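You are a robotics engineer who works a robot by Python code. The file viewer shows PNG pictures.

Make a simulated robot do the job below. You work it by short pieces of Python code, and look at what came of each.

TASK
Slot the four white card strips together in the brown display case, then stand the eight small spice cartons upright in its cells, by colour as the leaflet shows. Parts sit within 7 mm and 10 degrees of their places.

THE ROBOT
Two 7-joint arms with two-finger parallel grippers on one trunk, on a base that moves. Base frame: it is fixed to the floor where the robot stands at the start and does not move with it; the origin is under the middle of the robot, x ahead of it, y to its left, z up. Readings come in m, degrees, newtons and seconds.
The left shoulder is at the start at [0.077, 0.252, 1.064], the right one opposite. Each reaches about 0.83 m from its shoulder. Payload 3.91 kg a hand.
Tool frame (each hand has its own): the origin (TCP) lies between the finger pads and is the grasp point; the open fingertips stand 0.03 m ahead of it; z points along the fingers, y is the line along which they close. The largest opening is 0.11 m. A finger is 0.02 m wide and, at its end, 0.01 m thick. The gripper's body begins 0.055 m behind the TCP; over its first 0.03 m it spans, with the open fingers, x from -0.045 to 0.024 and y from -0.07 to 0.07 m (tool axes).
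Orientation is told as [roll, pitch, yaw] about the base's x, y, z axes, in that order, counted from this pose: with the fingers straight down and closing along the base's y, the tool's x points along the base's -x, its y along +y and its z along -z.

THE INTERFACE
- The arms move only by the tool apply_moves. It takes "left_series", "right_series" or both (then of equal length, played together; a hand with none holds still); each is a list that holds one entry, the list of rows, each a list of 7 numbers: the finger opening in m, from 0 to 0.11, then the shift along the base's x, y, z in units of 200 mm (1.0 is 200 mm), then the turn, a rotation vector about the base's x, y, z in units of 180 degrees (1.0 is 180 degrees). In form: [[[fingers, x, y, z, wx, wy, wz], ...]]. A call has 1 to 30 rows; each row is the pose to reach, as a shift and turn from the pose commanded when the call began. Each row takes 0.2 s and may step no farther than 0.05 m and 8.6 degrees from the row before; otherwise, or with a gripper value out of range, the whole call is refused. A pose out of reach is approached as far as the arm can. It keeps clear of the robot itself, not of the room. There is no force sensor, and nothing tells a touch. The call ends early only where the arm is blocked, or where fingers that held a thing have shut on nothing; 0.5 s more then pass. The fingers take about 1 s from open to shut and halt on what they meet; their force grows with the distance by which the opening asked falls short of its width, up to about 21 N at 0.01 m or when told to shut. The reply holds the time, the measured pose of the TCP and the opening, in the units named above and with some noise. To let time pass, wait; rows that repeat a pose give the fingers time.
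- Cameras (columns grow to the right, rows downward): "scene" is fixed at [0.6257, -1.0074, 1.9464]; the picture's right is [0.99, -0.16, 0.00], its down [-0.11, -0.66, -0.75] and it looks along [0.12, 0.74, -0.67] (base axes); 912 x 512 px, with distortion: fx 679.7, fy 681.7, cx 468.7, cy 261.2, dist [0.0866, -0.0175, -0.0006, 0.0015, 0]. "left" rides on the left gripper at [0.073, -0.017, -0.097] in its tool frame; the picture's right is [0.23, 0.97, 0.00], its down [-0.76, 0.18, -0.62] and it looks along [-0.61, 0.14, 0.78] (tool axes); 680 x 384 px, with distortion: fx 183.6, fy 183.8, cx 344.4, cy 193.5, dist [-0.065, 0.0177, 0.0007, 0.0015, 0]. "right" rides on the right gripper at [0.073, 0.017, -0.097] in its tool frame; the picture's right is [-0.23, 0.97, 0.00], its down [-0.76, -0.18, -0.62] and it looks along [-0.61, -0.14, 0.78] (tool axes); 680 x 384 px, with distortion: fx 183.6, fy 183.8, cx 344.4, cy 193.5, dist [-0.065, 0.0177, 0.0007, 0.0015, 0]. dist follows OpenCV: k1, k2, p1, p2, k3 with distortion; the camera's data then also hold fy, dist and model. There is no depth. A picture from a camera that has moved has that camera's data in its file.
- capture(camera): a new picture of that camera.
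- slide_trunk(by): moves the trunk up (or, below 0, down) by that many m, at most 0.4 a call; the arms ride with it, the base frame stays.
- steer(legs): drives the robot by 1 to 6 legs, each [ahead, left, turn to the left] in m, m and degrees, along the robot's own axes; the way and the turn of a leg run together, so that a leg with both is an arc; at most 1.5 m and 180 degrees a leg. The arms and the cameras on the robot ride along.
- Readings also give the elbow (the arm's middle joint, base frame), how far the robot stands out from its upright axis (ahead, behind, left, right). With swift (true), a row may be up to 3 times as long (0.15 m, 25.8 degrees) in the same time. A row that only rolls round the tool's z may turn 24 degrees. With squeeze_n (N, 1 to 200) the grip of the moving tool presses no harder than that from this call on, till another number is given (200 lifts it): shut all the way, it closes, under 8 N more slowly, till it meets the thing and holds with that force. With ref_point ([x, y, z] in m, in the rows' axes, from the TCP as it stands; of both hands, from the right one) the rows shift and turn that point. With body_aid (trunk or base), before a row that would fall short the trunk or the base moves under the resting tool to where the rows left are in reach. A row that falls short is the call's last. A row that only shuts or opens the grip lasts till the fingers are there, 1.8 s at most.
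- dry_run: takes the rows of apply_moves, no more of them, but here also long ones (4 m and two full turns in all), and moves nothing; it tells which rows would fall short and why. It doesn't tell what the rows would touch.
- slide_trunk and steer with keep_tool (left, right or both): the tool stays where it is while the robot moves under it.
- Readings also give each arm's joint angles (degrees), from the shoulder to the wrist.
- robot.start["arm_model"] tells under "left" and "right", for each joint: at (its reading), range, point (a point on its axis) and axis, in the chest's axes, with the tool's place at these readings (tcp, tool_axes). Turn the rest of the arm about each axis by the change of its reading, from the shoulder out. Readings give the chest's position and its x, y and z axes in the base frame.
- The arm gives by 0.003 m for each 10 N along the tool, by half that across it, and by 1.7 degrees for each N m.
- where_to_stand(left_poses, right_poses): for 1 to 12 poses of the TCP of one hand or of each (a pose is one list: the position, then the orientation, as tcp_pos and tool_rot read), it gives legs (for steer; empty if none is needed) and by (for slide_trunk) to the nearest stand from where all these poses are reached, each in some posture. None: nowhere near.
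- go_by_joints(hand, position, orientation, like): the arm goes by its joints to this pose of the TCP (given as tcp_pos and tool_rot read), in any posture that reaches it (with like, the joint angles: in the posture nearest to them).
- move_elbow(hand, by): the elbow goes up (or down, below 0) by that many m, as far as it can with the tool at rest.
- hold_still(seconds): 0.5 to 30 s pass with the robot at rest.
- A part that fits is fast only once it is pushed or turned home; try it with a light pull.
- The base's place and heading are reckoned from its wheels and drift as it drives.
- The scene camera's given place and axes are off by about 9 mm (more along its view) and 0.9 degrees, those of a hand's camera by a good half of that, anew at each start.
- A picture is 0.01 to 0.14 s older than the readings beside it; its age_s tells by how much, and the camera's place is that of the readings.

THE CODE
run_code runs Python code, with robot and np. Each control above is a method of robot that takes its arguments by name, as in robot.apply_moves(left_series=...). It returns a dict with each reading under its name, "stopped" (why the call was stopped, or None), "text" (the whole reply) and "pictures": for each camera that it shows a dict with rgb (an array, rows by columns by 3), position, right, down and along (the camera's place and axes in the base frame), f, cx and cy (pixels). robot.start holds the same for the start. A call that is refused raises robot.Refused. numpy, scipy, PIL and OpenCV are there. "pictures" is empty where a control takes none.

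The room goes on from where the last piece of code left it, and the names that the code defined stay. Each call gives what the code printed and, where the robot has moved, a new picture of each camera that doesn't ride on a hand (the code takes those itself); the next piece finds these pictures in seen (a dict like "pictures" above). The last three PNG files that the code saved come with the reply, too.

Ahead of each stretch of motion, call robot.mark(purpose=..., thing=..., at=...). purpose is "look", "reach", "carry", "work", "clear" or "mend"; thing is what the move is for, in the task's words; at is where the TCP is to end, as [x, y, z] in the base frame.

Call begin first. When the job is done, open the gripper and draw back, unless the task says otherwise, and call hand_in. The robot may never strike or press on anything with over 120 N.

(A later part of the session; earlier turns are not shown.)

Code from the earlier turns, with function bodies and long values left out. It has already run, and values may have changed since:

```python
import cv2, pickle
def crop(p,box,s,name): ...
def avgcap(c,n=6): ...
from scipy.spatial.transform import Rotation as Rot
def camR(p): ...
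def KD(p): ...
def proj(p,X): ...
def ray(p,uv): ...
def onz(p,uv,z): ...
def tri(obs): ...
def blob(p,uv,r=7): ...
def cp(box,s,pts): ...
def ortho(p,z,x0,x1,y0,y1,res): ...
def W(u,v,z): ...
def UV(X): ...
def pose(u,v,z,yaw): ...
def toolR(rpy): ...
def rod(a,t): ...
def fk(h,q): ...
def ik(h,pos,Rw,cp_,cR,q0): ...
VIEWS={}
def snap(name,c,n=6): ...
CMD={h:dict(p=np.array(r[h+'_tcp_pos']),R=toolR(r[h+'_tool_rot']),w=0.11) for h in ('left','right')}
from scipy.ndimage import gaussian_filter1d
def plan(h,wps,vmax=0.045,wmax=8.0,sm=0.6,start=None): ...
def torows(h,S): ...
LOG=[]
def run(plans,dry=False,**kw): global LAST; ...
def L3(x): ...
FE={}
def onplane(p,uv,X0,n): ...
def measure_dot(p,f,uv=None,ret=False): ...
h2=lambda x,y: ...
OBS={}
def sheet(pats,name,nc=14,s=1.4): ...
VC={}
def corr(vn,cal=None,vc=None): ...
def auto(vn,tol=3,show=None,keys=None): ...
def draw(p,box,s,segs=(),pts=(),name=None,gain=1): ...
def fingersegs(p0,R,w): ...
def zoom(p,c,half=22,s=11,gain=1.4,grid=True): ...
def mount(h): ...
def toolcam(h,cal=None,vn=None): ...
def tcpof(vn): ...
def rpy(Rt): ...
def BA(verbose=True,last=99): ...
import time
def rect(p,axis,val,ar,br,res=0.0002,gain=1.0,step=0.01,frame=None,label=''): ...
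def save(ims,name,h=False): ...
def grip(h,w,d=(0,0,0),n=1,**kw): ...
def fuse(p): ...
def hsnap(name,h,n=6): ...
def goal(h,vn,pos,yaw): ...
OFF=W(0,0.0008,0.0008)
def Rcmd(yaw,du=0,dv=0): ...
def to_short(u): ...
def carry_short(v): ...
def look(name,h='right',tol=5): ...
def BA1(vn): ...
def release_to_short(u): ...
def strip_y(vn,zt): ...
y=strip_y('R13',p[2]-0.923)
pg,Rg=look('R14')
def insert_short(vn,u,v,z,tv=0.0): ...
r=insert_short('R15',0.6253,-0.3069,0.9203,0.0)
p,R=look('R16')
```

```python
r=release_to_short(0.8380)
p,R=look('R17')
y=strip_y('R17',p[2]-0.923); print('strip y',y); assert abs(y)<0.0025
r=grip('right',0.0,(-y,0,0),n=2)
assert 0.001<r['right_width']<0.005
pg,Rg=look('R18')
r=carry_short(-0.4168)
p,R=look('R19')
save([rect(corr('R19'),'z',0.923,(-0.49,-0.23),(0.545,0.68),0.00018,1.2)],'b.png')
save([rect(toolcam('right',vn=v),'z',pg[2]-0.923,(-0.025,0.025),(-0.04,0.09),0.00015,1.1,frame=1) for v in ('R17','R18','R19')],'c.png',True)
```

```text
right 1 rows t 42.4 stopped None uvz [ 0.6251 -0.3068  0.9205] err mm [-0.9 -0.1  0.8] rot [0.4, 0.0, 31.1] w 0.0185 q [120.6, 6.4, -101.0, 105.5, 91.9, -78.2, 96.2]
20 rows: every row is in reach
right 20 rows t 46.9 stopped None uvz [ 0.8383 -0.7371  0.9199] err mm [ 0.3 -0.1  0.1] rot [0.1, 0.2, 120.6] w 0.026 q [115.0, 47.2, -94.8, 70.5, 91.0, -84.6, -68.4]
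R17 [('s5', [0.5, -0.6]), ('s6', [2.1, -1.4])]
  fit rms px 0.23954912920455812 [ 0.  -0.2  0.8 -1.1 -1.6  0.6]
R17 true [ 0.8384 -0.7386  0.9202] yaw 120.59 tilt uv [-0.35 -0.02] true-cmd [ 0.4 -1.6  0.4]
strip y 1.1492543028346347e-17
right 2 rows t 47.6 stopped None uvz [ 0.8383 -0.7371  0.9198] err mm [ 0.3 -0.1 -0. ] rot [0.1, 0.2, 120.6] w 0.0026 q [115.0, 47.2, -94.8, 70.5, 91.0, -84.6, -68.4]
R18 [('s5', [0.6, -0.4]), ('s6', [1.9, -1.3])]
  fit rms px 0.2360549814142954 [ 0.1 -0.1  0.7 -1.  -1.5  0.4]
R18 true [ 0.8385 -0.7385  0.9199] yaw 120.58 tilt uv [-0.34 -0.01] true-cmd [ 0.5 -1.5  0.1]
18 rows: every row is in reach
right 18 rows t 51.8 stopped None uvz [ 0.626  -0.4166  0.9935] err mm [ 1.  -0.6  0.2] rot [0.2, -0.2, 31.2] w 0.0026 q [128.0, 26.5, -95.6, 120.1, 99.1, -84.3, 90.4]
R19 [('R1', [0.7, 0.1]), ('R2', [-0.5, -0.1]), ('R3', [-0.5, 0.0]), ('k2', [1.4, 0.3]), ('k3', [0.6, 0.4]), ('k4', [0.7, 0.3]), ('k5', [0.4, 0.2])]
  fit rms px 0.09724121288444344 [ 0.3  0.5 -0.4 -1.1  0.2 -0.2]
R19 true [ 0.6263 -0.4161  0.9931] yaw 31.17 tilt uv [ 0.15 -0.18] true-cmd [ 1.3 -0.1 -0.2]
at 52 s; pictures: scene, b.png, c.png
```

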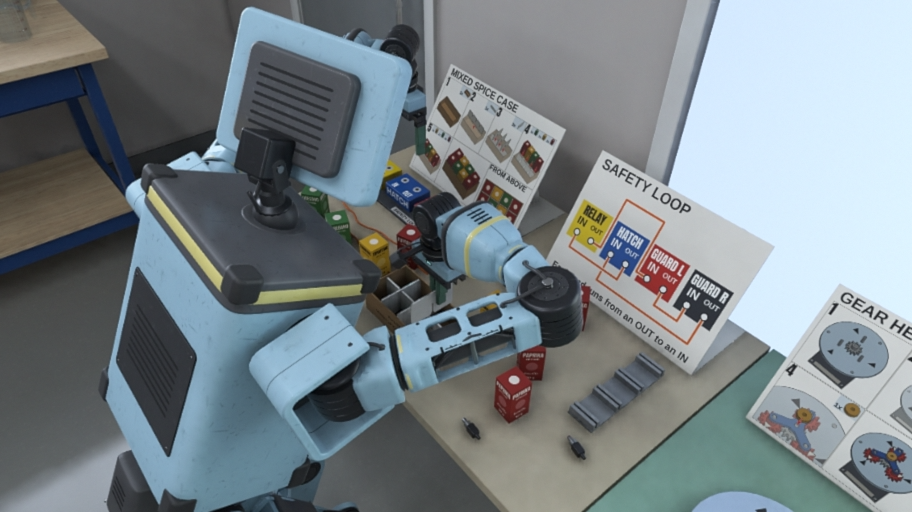

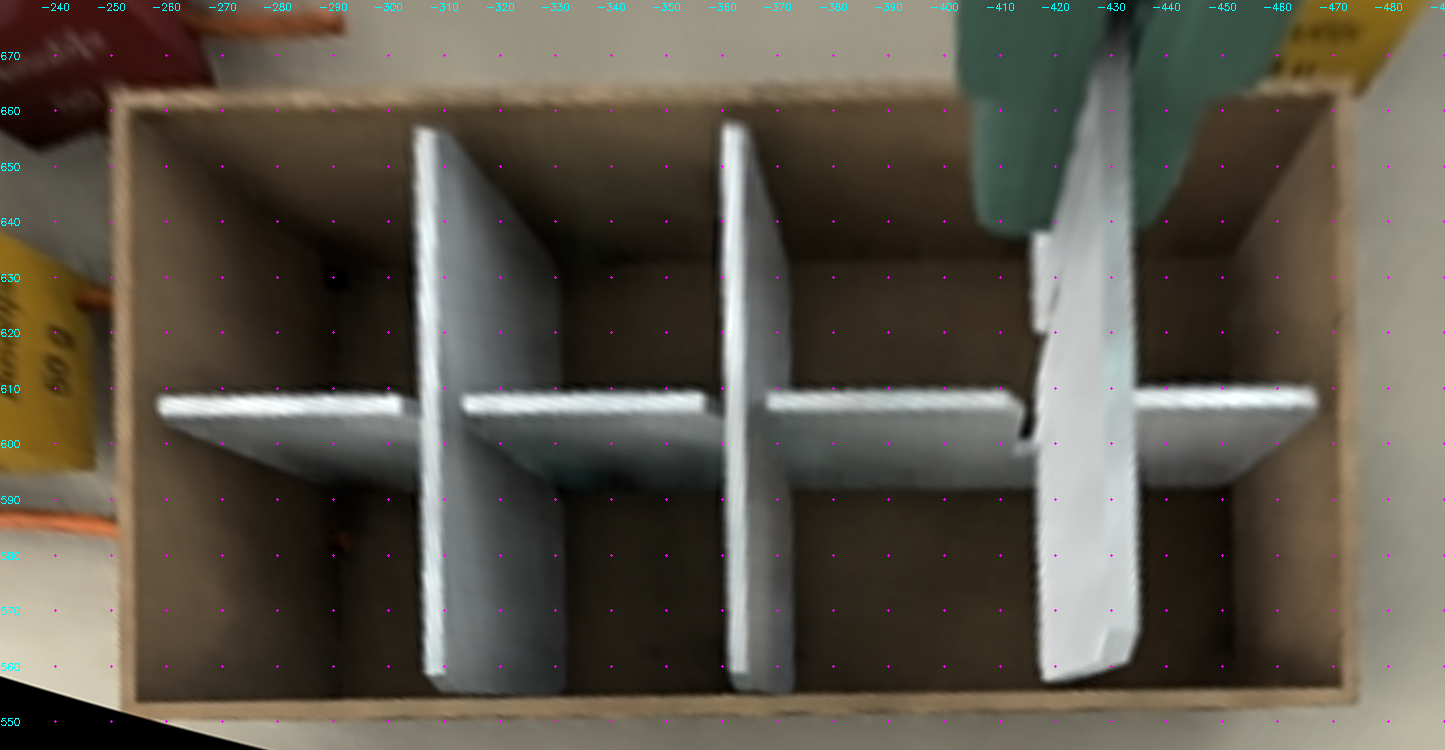

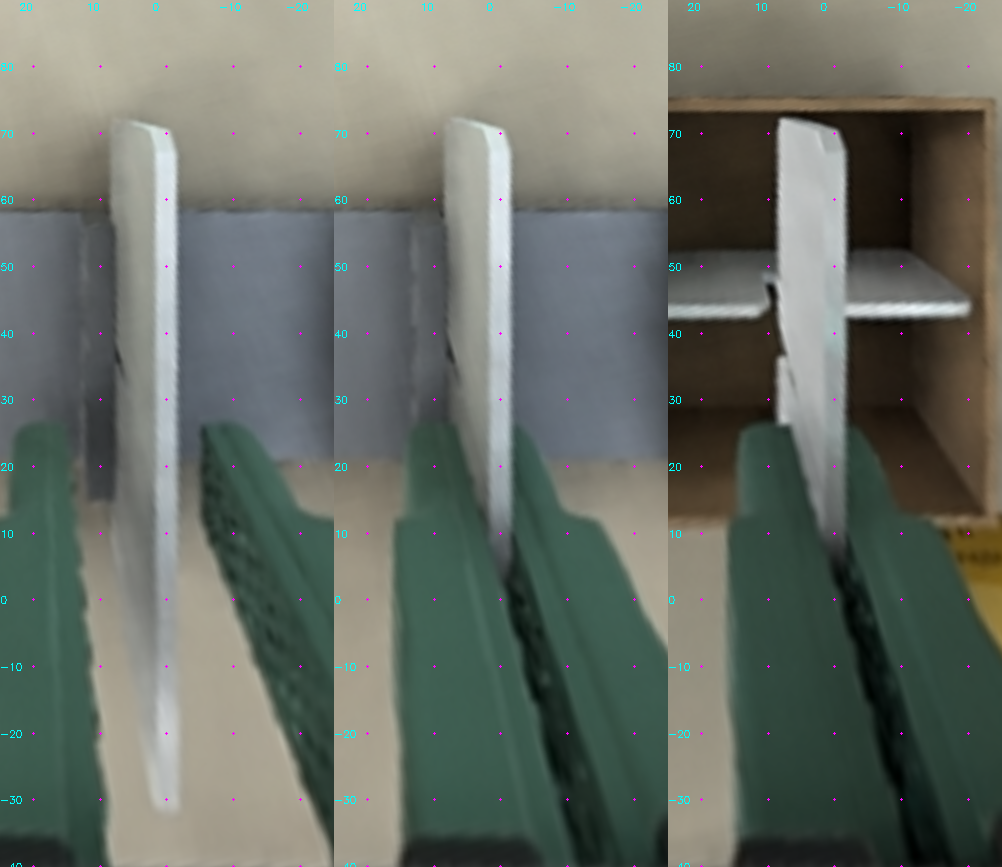

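```python
r=insert_short('R19',0.6268,-0.4169,0.9191,0.15)
p,R=look('R20')
save([rect(corr('R20'),'z',0.923,(-0.49,-0.23),(0.545,0.68),0.00018,1.2)],'b.png')
ims=[]
for k,vs in dict(R1=['L1','R1'],Y1=['L0','R10'],G2=['L0','L0b'],G1=['L0','L0b'],R2=['R1','R2'],R3=['R1','R2'],Y2=['R1','R5'],R4=['R1','L1']).items():
    u,v,_=UV(FE[k]['X'])
    for vn in vs:
        im=rect(corr(vn),'z',0.95,(v-0.035,v+0.035),(u-0.035,u+0.035),0.0002)[:349,:349].copy(); cv2.putText(im,k+' '+vn,(30,340),0,0.6,(255,255,255)); ims.append(im)
sheet(ims,'a.png',4,1)
```

```text
right 12 rows t 54.5 stopped None uvz [ 0.6256 -0.4171  0.9185] err mm [ 0.1 -0.3 -0.8] rot [-0.2, 0.1, 31.1] w 0.0026 q [120.3, 25.6, -101.4, 119.9, 88.7, -80.0, 91.8]
R20 [('k5', [0.2, -0.2])]
  fit rms px 0.014155506246007412 [ 0.2 -0.   0.   0.1 -0.1 -0.4]
R20 true [ 0.6257 -0.4174  0.9188] yaw 31.05 tilt uv [-0.25  0.07] true-cmd [ 0.2 -0.6 -0.5]
at 54 s; pictures: scene, b.png, a.png
```

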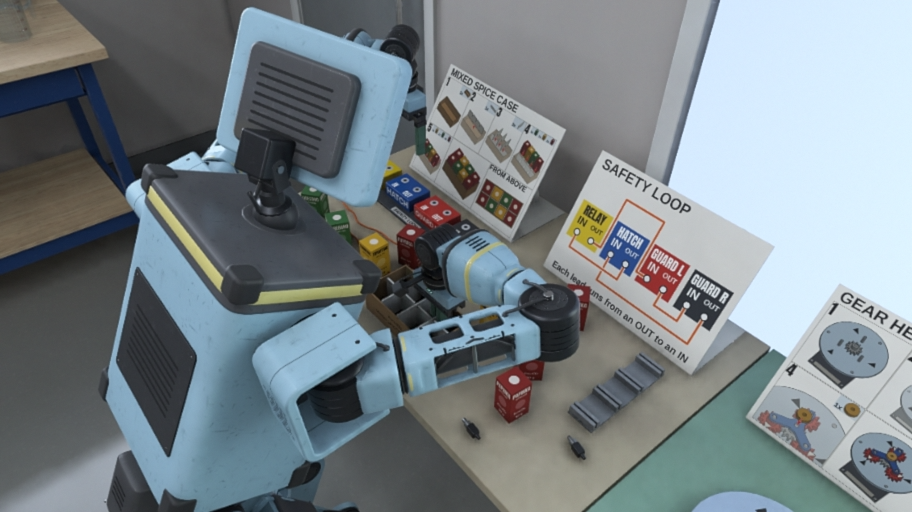

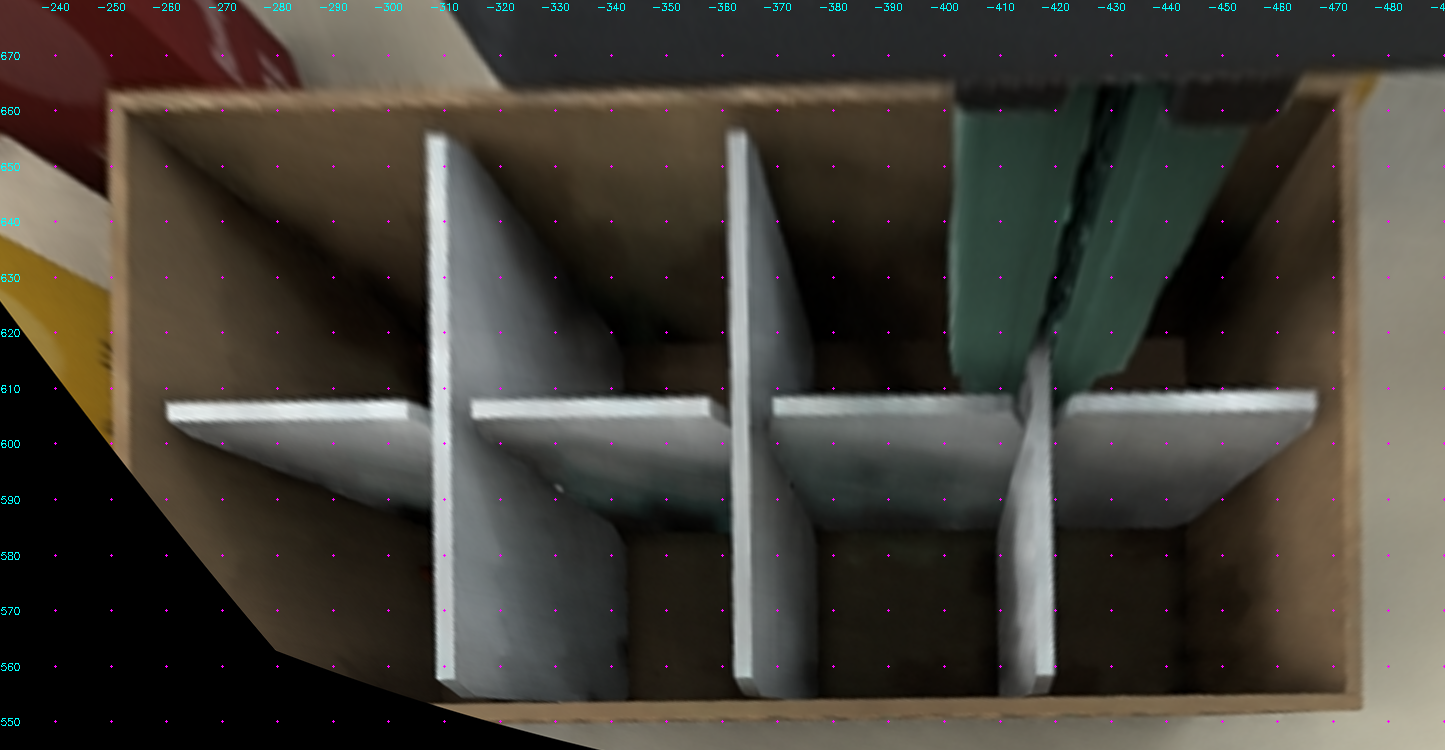

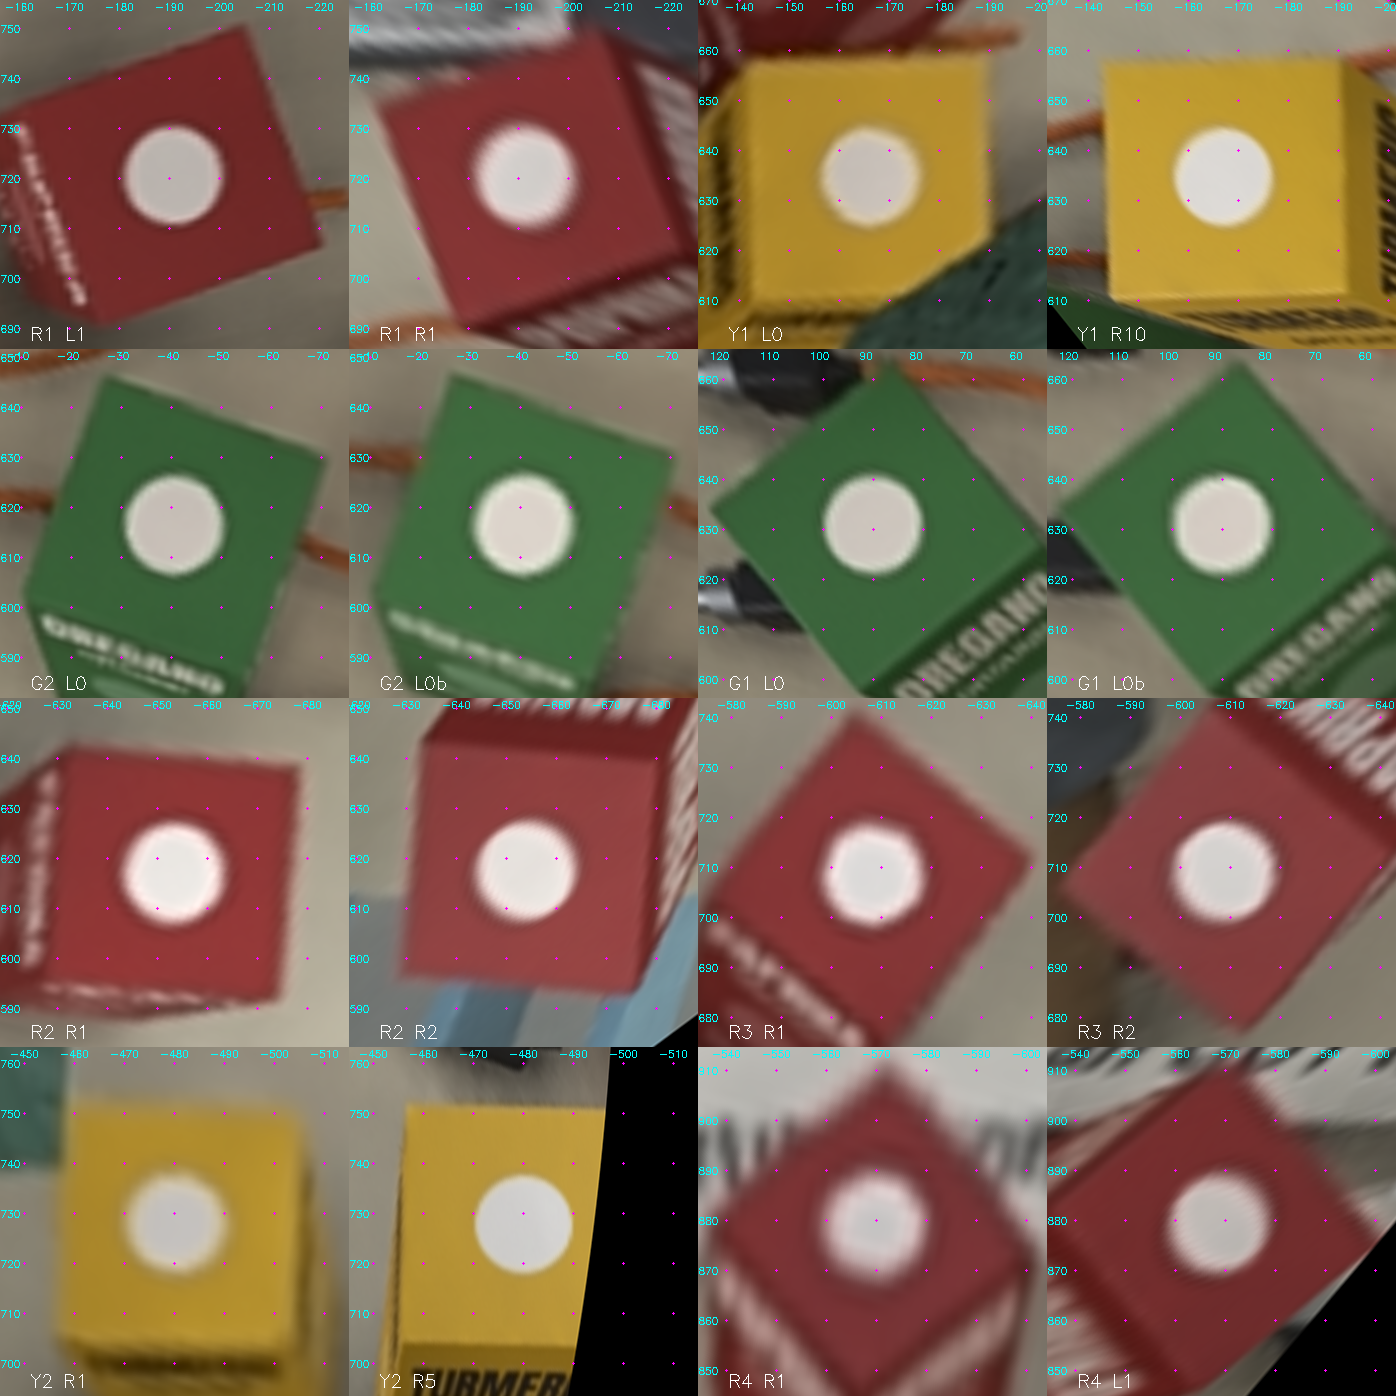

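```python
for k in [k for k in OBS if k[0] in('R13','R17')]: OBS.pop(k)
BA(True,1)
def sample(p,X):
    q=proj(p,X.reshape(-1,3)).astype(np.float32); H,Wd=p['rgb'].shape[:2]
    from scipy.ndimage import map_coordinates
    return np.stack([map_coordinates(p['rgbf'][:,:,c],[q[:,1],q[:,0]],order=1,mode='nearest') for c in range(3)],1).reshape(X.shape[:-1]+(3,))
def sqscore(p,C,ang,hw):
    s=0; t=np.linspace(-0.02,0.02,25)
    for j in range(4):
        a=np.radians(ang+90*j); n=np.array([np.cos(a),np.sin(a),0]); e=np.array([-n[1],n[0],0]); B=C+n*hw+t[:,None]*e
        s+=np.sqrt(np.linalg.norm(sample(p,B+n*0.0005)-sample(p,B-n*0.0005),axis=1)).sum()
    return s
ANG={}
for k,(a0,vs) in dict(R1=(19.5,['L1','R1','R10']),Y1=(1.3,['R10','R15']),G2=(-20.5,['L0','L0b']),G1=(39.5,['L0','L0b']),R2=(-5,['R1','R2']),R3=(-38.5,['R1','R2']),Y2=(-0.5,['R1','R5']),R4=(40,['R1','L1'])).items():
    out=[]
    for vn in vs:
        p=corr(vn); best=max((sqscore(p,FE[k]['X'],30.2+a,hw),a,hw) for a in a0+np.arange(-3,3.1,0.25) for hw in np.arange(0.023,0.0246,0.0003)); out.append(best[1:])
    ANG[k]=30.2+np.mean([o[0] for o in out]); print(k,np.array(out).ravel(),ANG[k])
CELL=dict(B1=(0.6343,-0.2798),B2=(0.6348,-0.3349),B3=(0.6354,-0.3899),B4=(0.6360,-0.4449),F1=(0.5794,-0.2806),F2=(0.5799,-0.3356),F3=(0.5804,-0.3906),F4=(0.5809,-0.4456))
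OFFS=dict(right=W(0,0.0005,0),left=CMD['left']['p']-tcpof('L1')[0]); print(UV(OFFS['left']))
GZ=0.959
def plan_pick(h,k,yaw,z=GZ,lift=1.02,w0=None,wopen=0.07):
    c=CMD[h]['p'].copy(); g=np.r_[FE[k]['X'][:2],z]+OFFS[h]; wps=[]
    if c[2]<lift: wps+=[dict(p=np.r_[c[:2],min(c[2]+0.035,lift-0.005)],v=0.025),dict(p=np.r_[c[:2],lift],v=0.04)]
    wps+=[dict(p=np.r_[g[:2],lift+0.005],yaw=yaw,w=wopen),dict(p=g+[0,0,0.03],v=0.035),dict(p=g,v=0.02)]
    return plan(h,wps)
SR=plan_pick('right','R4',ANG['R4'],lift=1.025); SL=plan_pick('left','R1',ANG['R1']-90,lift=1.04)
print(np.c_[SR[:,0],UV(SR[:,1:4]),SR[:,6]]); print(np.c_[SL[:,0],UV(SL[:,1:4]),SL[:,6]])
rr=run({'right':SR,'left':SL},dry=True)
```

```text
scene [ -1.9   4.   -8.5   2.9 -20.1  15.1] +- [1.3 1.3 1.2 0.8 0.9 0.6]
left [-2.5 -0.1 11.4 -0.3  8.   3.8] +- [0.2 0.5 0.7 1.2 0.9 0.9]
right [  2.4  -1.2  -4.5 -12.    2.1  -9.7] +- [0.2 0.5 0.7 0.7 0.6 0.7]
pre [  6.6  -0.1 -10.7] +- [0.4 0.7 0.9]
tip [ 9.7  0.8 29.9] +- [0.1 0.2 0.7]
tips rms 0.2374677265726349
R20 1 rms 0.00 max 0.00 k5 [ 0.  -0.   0.   0.1 -0.1 -0.2]
G1 [0.6305 0.0903 0.9496] [0.4 0.4 0.8]
G2 [ 0.6162 -0.0405  0.9495] [0.4 0.4 0.8]
R1 [ 0.7203 -0.191   0.9495] [0.3 0.3 0.8]
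R2 [ 0.6167 -0.6536  0.9495] [0.3 0.3 0.8]
R3 [ 0.7084 -0.6084  0.9496] [0.3 0.3 0.8]
R4 [ 0.8792 -0.5693  0.9495] [0.3 0.3 0.8]
Y1 [ 0.6347 -0.1666  0.9496] [0.3 0.3 0.8]
Y2 [ 0.7279 -0.4801  0.9495] [0.2 0.3 0.8]
k0 [0.863  0.1564 0.9077] [0.5 0.6 0.8]
k7 [ 0.8657 -0.2679  0.9078] [0.3 0.3 0.8]
s0 [ 1.0095 -0.4391  0.964 ] [0.4 0.4 0.9]
s7 [ 1.0122 -0.7812  0.9634] [0.5 0.6 1. ]
R1 [19.75    0.0239 20.25    0.0236 21.25    0.0239] 50.61666666666667
Y1 [1.8    0.0239 1.55   0.0239] 31.875
G2 [-20.5      0.0239 -21.       0.0245] 9.45
G1 [40.25    0.0242 40.      0.0242] 70.325
R2 [-5.75    0.0239 -5.75    0.0239] 24.45
R3 [-36.25     0.0245 -39.25     0.0245] -7.550000000000001
Y2 [-2.75    0.0242 -2.      0.0242] 27.825
R4 [37.      0.0245 39.25    0.0236] 68.325
[-0.0001  0.     -0.0001]
[[ 0.      0.6255 -0.4168  0.9293  0.    ]
 [ 0.      0.6255 -0.4168  0.9535  0.0006]
 [ 0.      0.6261 -0.4172  0.9879  0.0925]
 [ 0.0007  0.6361 -0.4232  1.017   1.5661]
 [ 0.0113  0.6667 -0.4415  1.0254  6.0644]
 [ 0.0218  0.7046 -0.4642  1.0266 11.6252]
 [ 0.0324  0.7428 -0.4871  1.0273 17.2383]
 [ 0.0429  0.781  -0.5099  1.0281 22.8516]
 [ 0.0534  0.8191 -0.5328  1.0288 28.4599]
 [ 0.064   0.8552 -0.5544  1.0276 33.7636]
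 [ 0.07    0.876  -0.5668  1.0126 36.811 ]
 [ 0.07    0.8792 -0.5687  0.9863 37.2827]
 [ 0.07    0.8792 -0.5688  0.967  37.2932]
 [ 0.07    0.8792 -0.5688  0.959  37.2932]]
[[  0.109    0.775   -0.1029   1.1481  -2.8964]
 [  0.1046   0.7697  -0.1114   1.1381  -9.2514]
 [  0.1002   0.7635  -0.1214   1.1264 -16.6816]
 [  0.0959   0.7572  -0.1315   1.1146 -24.1618]
 [  0.0915   0.7509  -0.1416   1.1029 -31.6423]
 [  0.0871   0.7447  -0.1516   1.0911 -39.1227]
 [  0.0827   0.7384  -0.1617   1.0793 -46.6032]
 [  0.0784   0.7322  -0.1718   1.0675 -54.0818]
 [  0.074    0.7261  -0.1816   1.0553 -61.3962]
 [  0.07     0.7215  -0.1888   1.0376 -66.781 ]
 [  0.07     0.7203  -0.1909   1.0099 -68.295 ]
 [  0.07     0.7202  -0.191    0.9836 -68.3827]
 [  0.07     0.7202  -0.191    0.9662 -68.3833]
 [  0.07     0.7202  -0.191    0.9589 -68.3833]]
14 rows: left hand would fall short: row 10, 11, 12, 13, 14 (row 10: joint 6, 7 at its end (1 is at the shoulder); short by 0.018 m and 5.0 degrees; another posture of the arm reaches the last pose; with body_aid the robot looks for a place from which the rows are in reach)
at 54 s; pictures: scene
```

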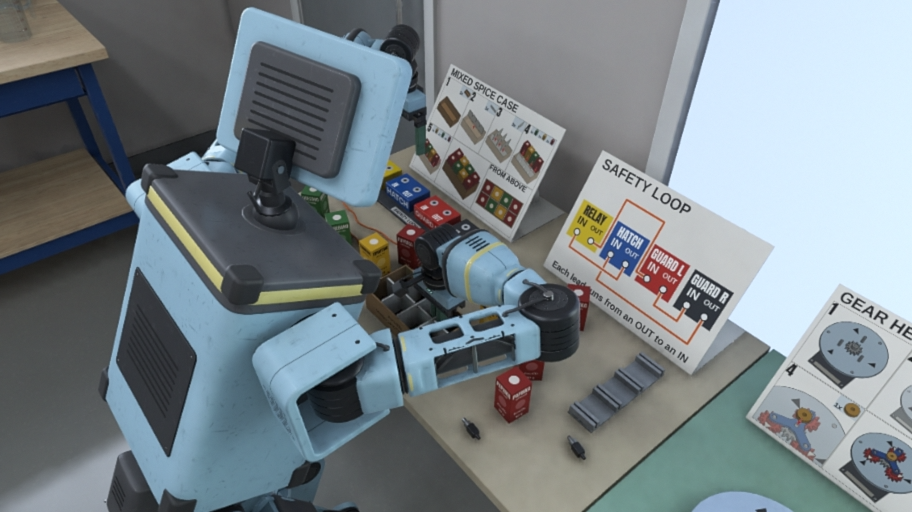

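```python
ANG.update(R1=50.2,R3=-8.3,R4=69.4,Y2=28.6)
SL=plan_pick('left','R1',ANG['R1'],lift=1.04)
rr=run({'right':SR,'left':SL},dry=True); assert 'every row' in rr['text']
robot.mark(purpose='clear',thing='short white card strip',at=L3(CMD['right']['p']+[0,0,0.06]))
grip('right',0.018,n=1)
SR=plan_pick('right','R4',ANG['R4'],lift=1.025)
def stretch(S,n,h):
    if len(S)>=n: return S
    A=np.vstack([np.r_[CMD[h]['w'],CMD[h]['p'],0,0,0],S]); t=np.linspace(0,len(S),n+1)[1:]
    return np.stack([np.interp(t,np.arange(len(A)),A[:,i]) for i in range(7)],1)
robot.mark(purpose='reach',thing='red spice cartons (one for each hand)',at=L3(np.r_[FE['R1']['X'][:2],GZ]))
r=run({'right':SR,'left':stretch(SL,len(SR)-2,'left')})
def inhand(vn,zt,show=True):
    h=VIEWS[vn]['cam']; tc=toolcam(h,vn=vn)
    g=np.arange(-0.016,0.016,0.0002); X,Y=np.meshgrid(g,g); w=sample(tc,np.stack([X,Y,np.full(X.shape,zt)],-1)).min(2)
    m=(w>(np.percentile(w,90)+np.percentile(w,40))/2).astype(np.uint8); n,lab=cv2.connectedComponents(m); mk=lab==lab[80,80]
    c=np.array([X[mk].mean(),Y[mk].mean(),zt]); ev=np.sqrt(np.linalg.eigvalsh(np.cov(np.stack([X[mk],Y[mk]]))))*2
    t=np.linspace(-0.02,0.02,41); best=[]
    for a in np.arange(-5,5.01,0.2):
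        nn=np.array([np.cos(np.radians(a)),np.sin(np.radians(a)),0]); e=np.array([-nn[1],nn[0],0])
        for hw in np.arange(0.0228,0.025,0.0002):
            B=c+nn*hw+t[:,None]*e; best.append((np.sum(sample(tc,B-nn*0.0004)-sample(tc,B+nn*0.0004)),a,hw))
    _,a,hw=max(best); print(vn,'dot in tool mm',(c*1000).round(1),'radii',(ev*1000).round(2),'angle %.1f hw %.1f'%(a,hw*1000))
    return c,a,rect(tc,'z',zt,(-0.045,0.045),(-0.04,0.065),0.0002,frame=1)
pl,_=look('L21','left'); pr,_=look('R21','right')
cl,al_,i1=inhand('L21',pl[2]-0.9496); cr,ar_,i2=inhand('R21',pr[2]-0.9496)
save([i1,i2],'a.png',True)
```

```text
14 rows: every row is in reach
right 1 rows t 55.0 stopped None uvz [ 0.6256 -0.4171  0.9185] err mm [ 0.1 -0.3 -0.8] rot [-0.3, 0.1, 31.1] w 0.0186 q [120.3, 25.6, -101.4, 120.0, 88.7, -80.0, 91.8]
right 14 rows t 58.2 stopped None uvz [ 0.879  -0.5698  0.958 ] err mm [-0.3 -1.  -1. ] rot [0.0, 0.2, 69.1] w 0.0707 q [118.5, 25.9, -95.1, 62.3, 93.9, -87.8, -4.0]
left 14 rows t 58.2 stopped None uvz [ 0.7207 -0.1934  0.959 ] err mm [ 0.5 -2.4  0.1] rot [-0.2, 0.2, 50.4] w 0.0688 q [119.1, 39.2, -93.6, 109.3, -88.1, 87.4, -88.5]
L21 [('G2', [-1.2, -0.5]), ('Y1', [-1.9, -0.1])]
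  fit rms px 0.05469732314028171 [-0.7  0.3  0.2 -0.2  0.1 -1.8]
L21 true [ 0.72   -0.1927  0.9583] yaw 50.31 tilt uv [-0.29  0.07] true-cmd [-0.2 -1.7 -0.6]
R21 [('R4', [-0.6, -0.8]), ('s5', [-1.3, -0.2]), ('s6', [-2.2, -0.1]), ('s7', [-4.0, 0.1]), ('k4', [-0.9, -0.7]), ('k5', [-0.8, -0.6]), ('k6', [-0.8, -0.6]), ('k7', [-0.6, -0.7])]
  fit rms px 0.07083034682127963 [ 0.2  0.7 -0.1  1.4  1.7  0.7]
R21 true [ 0.8792 -0.5693  0.9574] yaw 69.11 tilt uv [-0.1   0.22] true-cmd [-0.1 -0.5 -1.6]
L21 dot in tool mm [-2.5 -4.2  8.7] radii [13.71 20.79] angle 5.0 hw 22.8
R21 dot in tool mm [0.  0.  7.8] radii [9.7  9.71] angle -1.2 hw 24.4
at 58 s; pictures: scene, a.png
```

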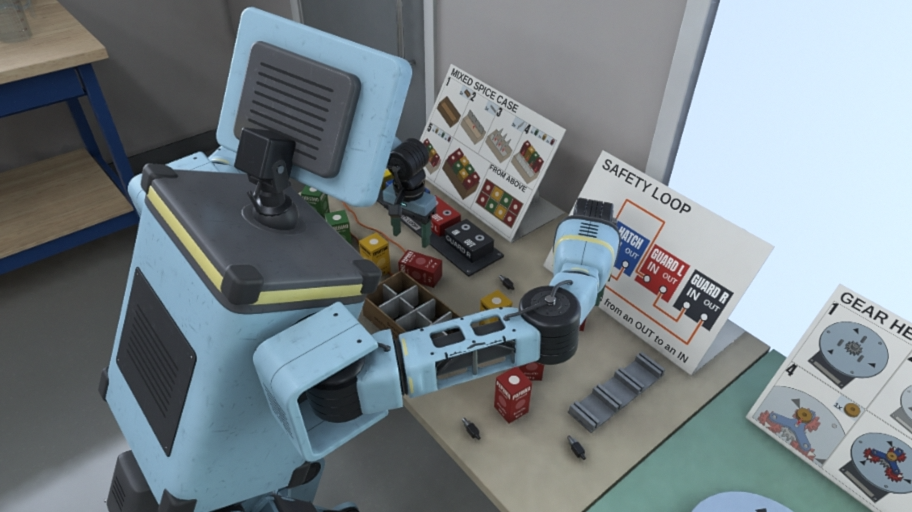

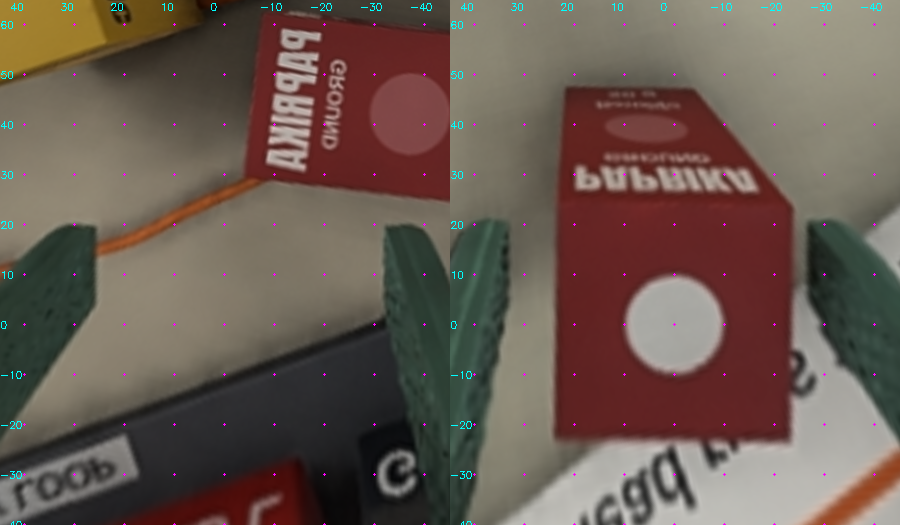

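```python
print(LOG[-1])
S22=snap('S22','scene',10)
FE['R1']['gone']=True
pl,_=look('L22','left')
save([draw(VIEWS['S8'],(345,190,485,370),5),draw(S22,(345,190,485,370),5)],'a.png',True)
draw(VIEWS['L22'],(0,0,680,384),2,name='b.png',gain=1.3)
draw(VIEWS['R21'],(0,0,680,384),2,name='c.png',gain=1.3)
```

```text
time_s: 58.2
left_tcp_pos: [0.7202, 0.1954, 0.959]
left_tool_rot: [-0.2, 0.2, 50.4]
left_width: 0.0688
left_joint angles: [119.1, 39.2, -93.6, 109.3, -88.1, 87.4, -88.5]
left_elbow: [0.4665, 0.3719, 1.1623]
right_tcp_pos: [1.0463, -0.0503, 0.958]
right_tool_rot: [0.0, 0.2, 69.1]
right_width: 0.0707
right_joint angles: [118.5, 25.9, -95.1, 62.3, 93.9, -87.8, -4.0]
right_elbow: [0.8886, -0.3123, 1.1596]
left joints allow a turn about the tool's z of: [80.0, -260.0]
right joints allow a turn about the tool's z of: [180.0, -160.0]
trunk travel left (down, up): [-0.409, 0.105]
robot x, y, heading: [0.3835, -0.1752, 28.8]
stands out: [0.693, 0.287, 0.503, 0.441]
chest position: [0.4213, -0.15, 1.1557]
chest axes: [[0.7878, 0.4347, -0.4364], [-0.4832, 0.8755, 0.0], [0.3821, 0.2108, 0.8998]]
L22 [('G2', [-1.2, -0.5]), ('Y1', [-1.9, -0.1])]
  fit rms px 0.054942476457498585 [-0.7  0.3  0.2 -0.2  0.1 -1.8]
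L22 true [ 0.72   -0.1927  0.9583] yaw 50.31 tilt uv [-0.29  0.07] true-cmd [-0.2 -1.7 -0.6]
at 58 s; pictures: a.png, b.png, c.png
```

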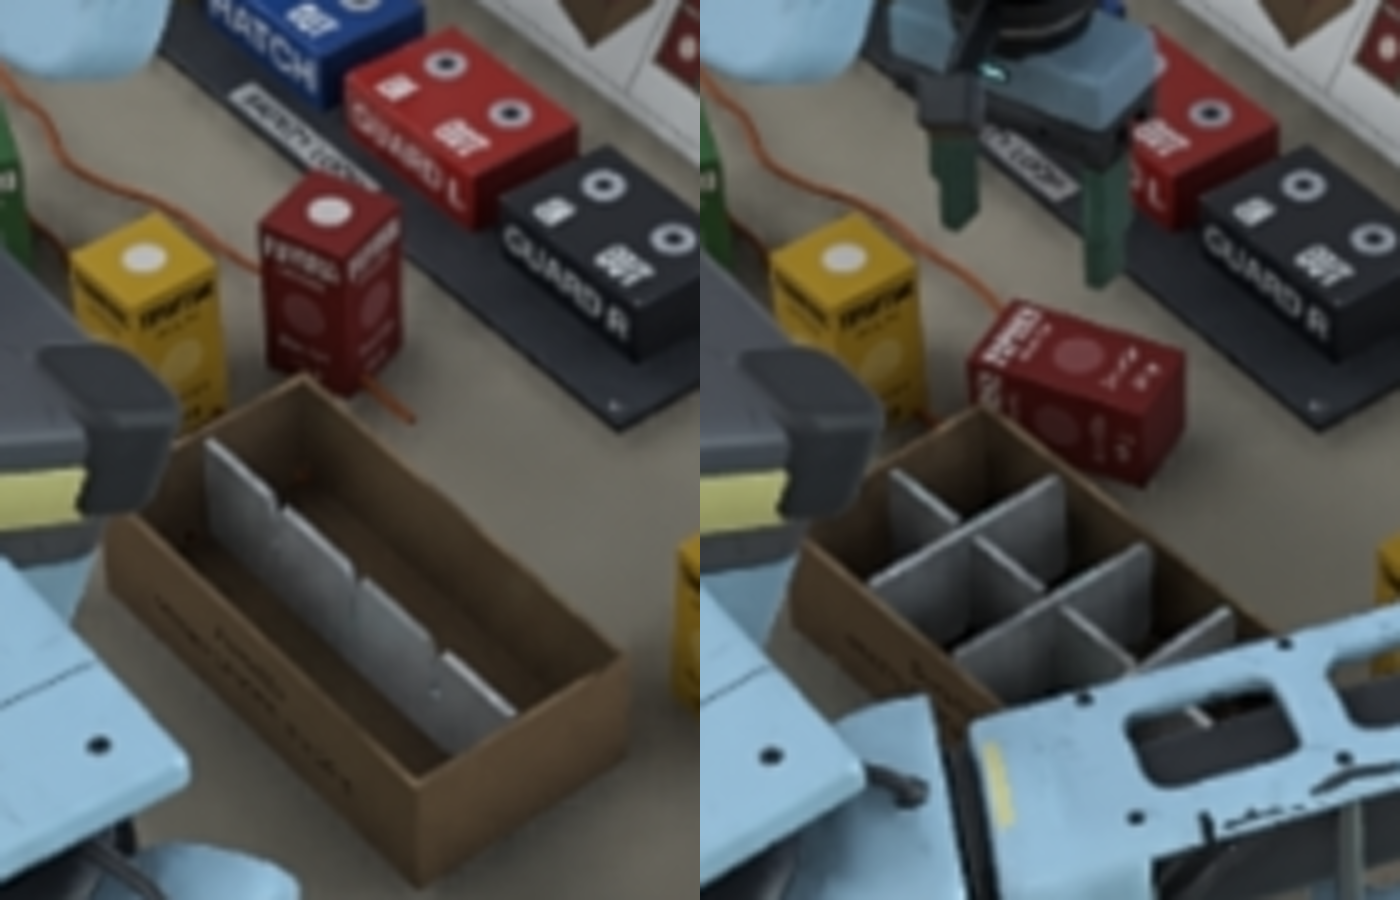

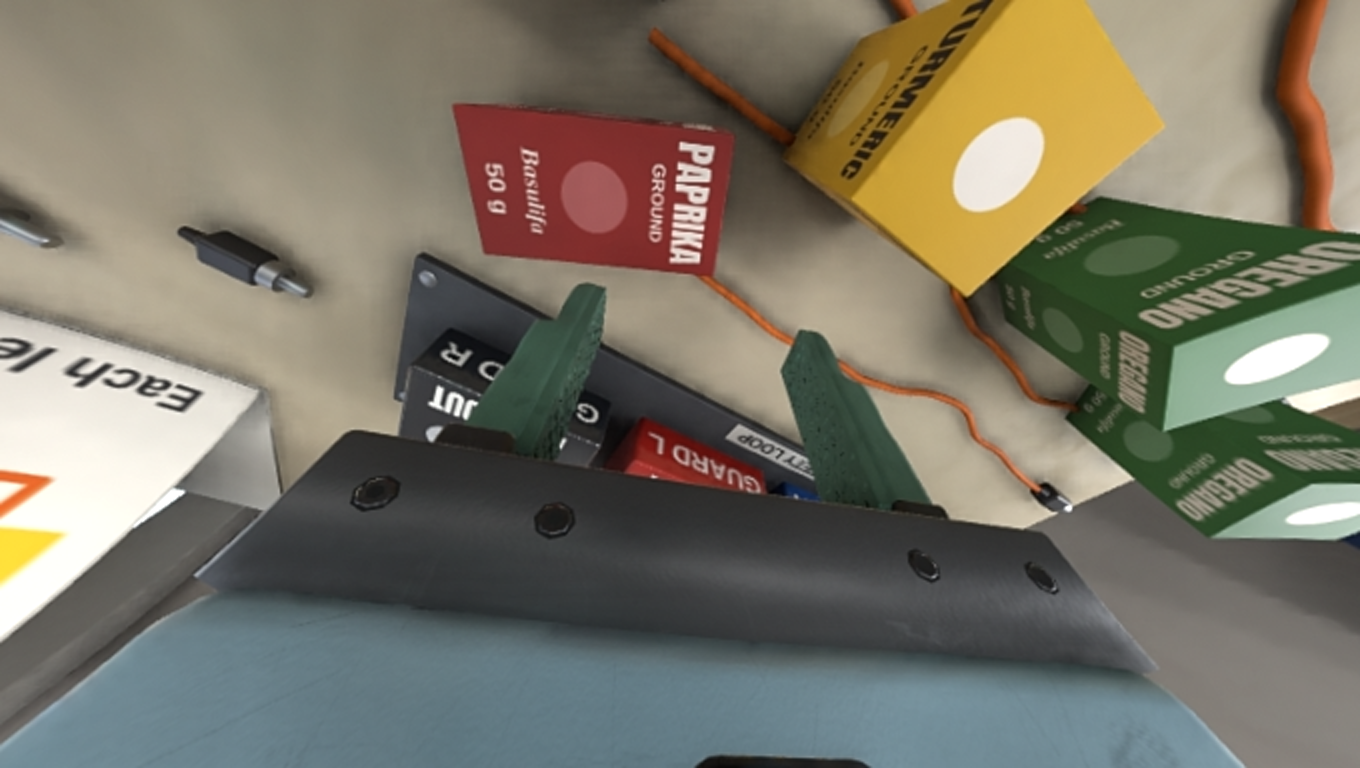

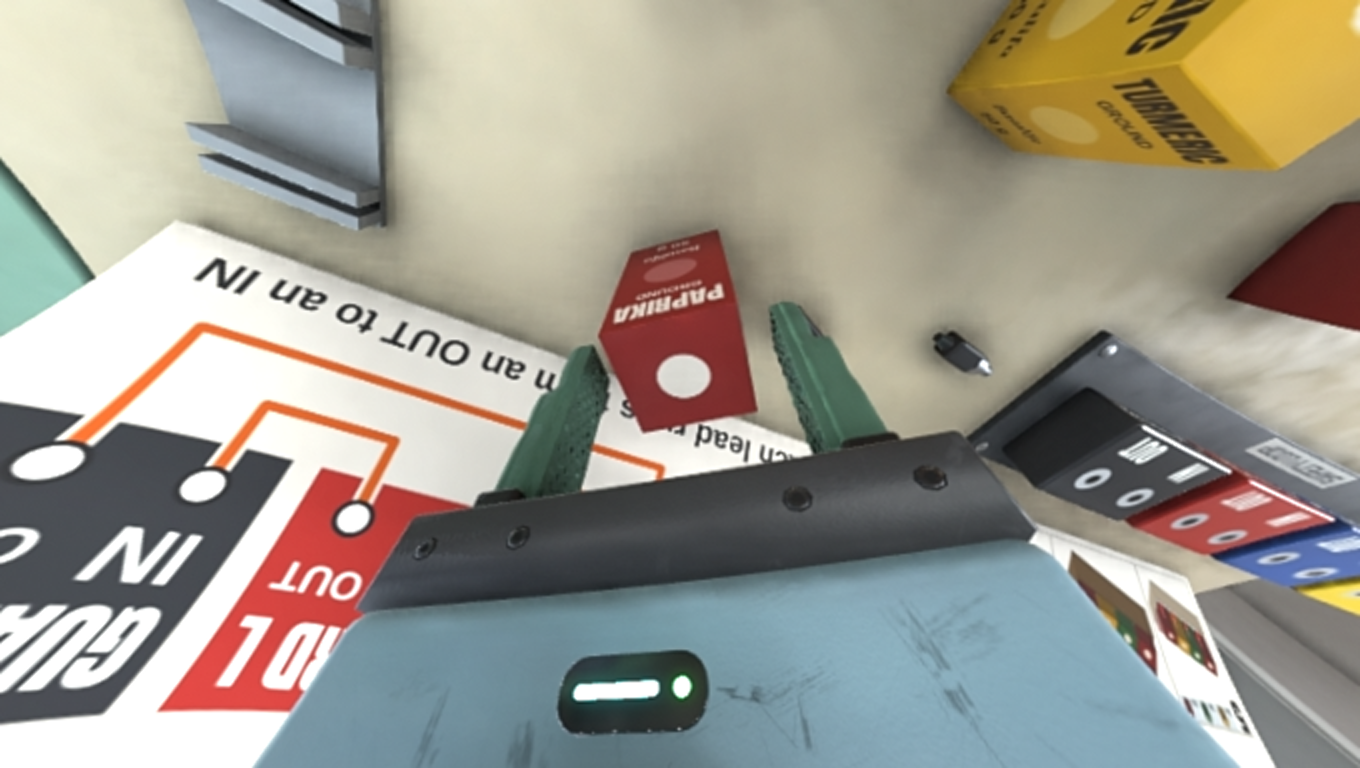

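```python
auto('S22')
save([rect(corr(v),'z',0.923,(-0.52,-0.12),(0.52,0.76),0.0004,1.2,0.02) for v in ('S8','S22')],'a.png')
save([rect(corr(v),'z',0.9075,(-0.33,-0.17),(0.62,0.76),0.00022,1.2) for v in ('L22','S22')],'b.png',True)
A=stretch(SL,12,'left'); print(np.c_[A[:,0],UV(A[:,1:4]),A[:,6]]); print(np.c_[SL[:,0],UV(SL[:,1:4]),SL[:,6]]); print(LOG[-2])
```

```text
S22 [('G2', [0.0, -0.0]), ('Y1', [0.0, -0.0]), ('R2', [0.0, 0.0]), ('Y2', [-0.0, 0.1]), ('s3', [-0.0, 0.0]), ('s4', [0.0, 0.0]), ('s5', [0.1, -0.0]), ('s6', [0.1, 0.0]), ('s7', [0.0, -0.0]), ('k5', [-0.1, -0.0]), ('k6', [-0.0, -0.0]), ('k7', [-0.0, -0.0]), ('l0', [0.0, -0.0]), ('l1', [-0.0, 0.0]), ('l2', [-0.0, -0.1]), ('l3', [0.0, 0.0]), ('l4', [-0.0, -0.0]), ('l5', [0.0, -0.0]), ('l6', [0.0, -0.0]), ('l7', [0.0, 0.0])]
[[ 0.0945  0.7539 -0.1369  1.0796  1.6638]
 [ 0.1029  0.7658 -0.1177  1.1308  4.3036]
 [ 0.0951  0.756  -0.1334  1.1125  7.9196]
 [ 0.0873  0.745  -0.1511  1.0915 12.0071]
 [ 0.0795  0.7349 -0.1674  1.0704 15.7691]
 [ 0.0717  0.7256 -0.1823  1.0491 19.2057]
 [ 0.0706  0.7222 -0.1877  1.0269 20.4459]
 [ 0.07    0.7204 -0.1906  1.006  21.1103]
 [ 0.07    0.7202 -0.191   0.9864 21.199 ]
 [ 0.07    0.7202 -0.191   0.9734 21.1997]
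 [ 0.07    0.7202 -0.191   0.9643 21.2   ]
 [ 0.07    0.7202 -0.191   0.9589 21.2   ]]
[[ 0.1068  0.7707 -0.1098  1.14    2.4957]
 [ 0.0951  0.756  -0.1334  1.1125  7.9196]
 [ 0.0834  0.7395 -0.16    1.0811 14.0509]
 [ 0.0717  0.7256 -0.1823  1.0491 19.2057]
 [ 0.07    0.7206 -0.1904  1.0158 21.066 ]
 [ 0.07    0.7202 -0.191   0.9864 21.199 ]
 [ 0.07    0.7202 -0.191   0.967  21.2   ]
 [ 0.07    0.7202 -0.191   0.9589 21.2   ]]
time_s: 55.0
left_tcp_pos: [0.7215, 0.3055, 1.1529]
left_tool_rot: [0.0, 0.0, 29.0]
left_width: 0.1104
left_joint angles: [127.0, 40.4, -72.1, 87.2, -82.0, 115.3, -130.1]
left_elbow: [0.4527, 0.3773, 1.206]
right_tcp_pos: [0.7505, -0.0458, 0.9185]
right_tool_rot: [-0.3, 0.1, 31.1]
right_width: 0.0186
right_joint angles: [120.3, 25.6, -101.4, 120.0, 88.7, -80.0, 91.8]
right_elbow: [0.8913, -0.3161, 1.1626]
right joints allow a turn about the tool's z of: [80.0, -260.0]
trunk travel left (down, up): [-0.409, 0.105]
robot x, y, heading: [0.3835, -0.1752, 28.8]
stands out: [0.58, 0.287, 0.523, 0.433]
chest position: [0.4214, -0.1499, 1.1553]
chest axes: [[0.7875, 0.4346, -0.437], [-0.4832, 0.8755, 0.0], [0.3826, 0.2111, 0.8995]]
at 58 s; pictures: a.png, b.png
```

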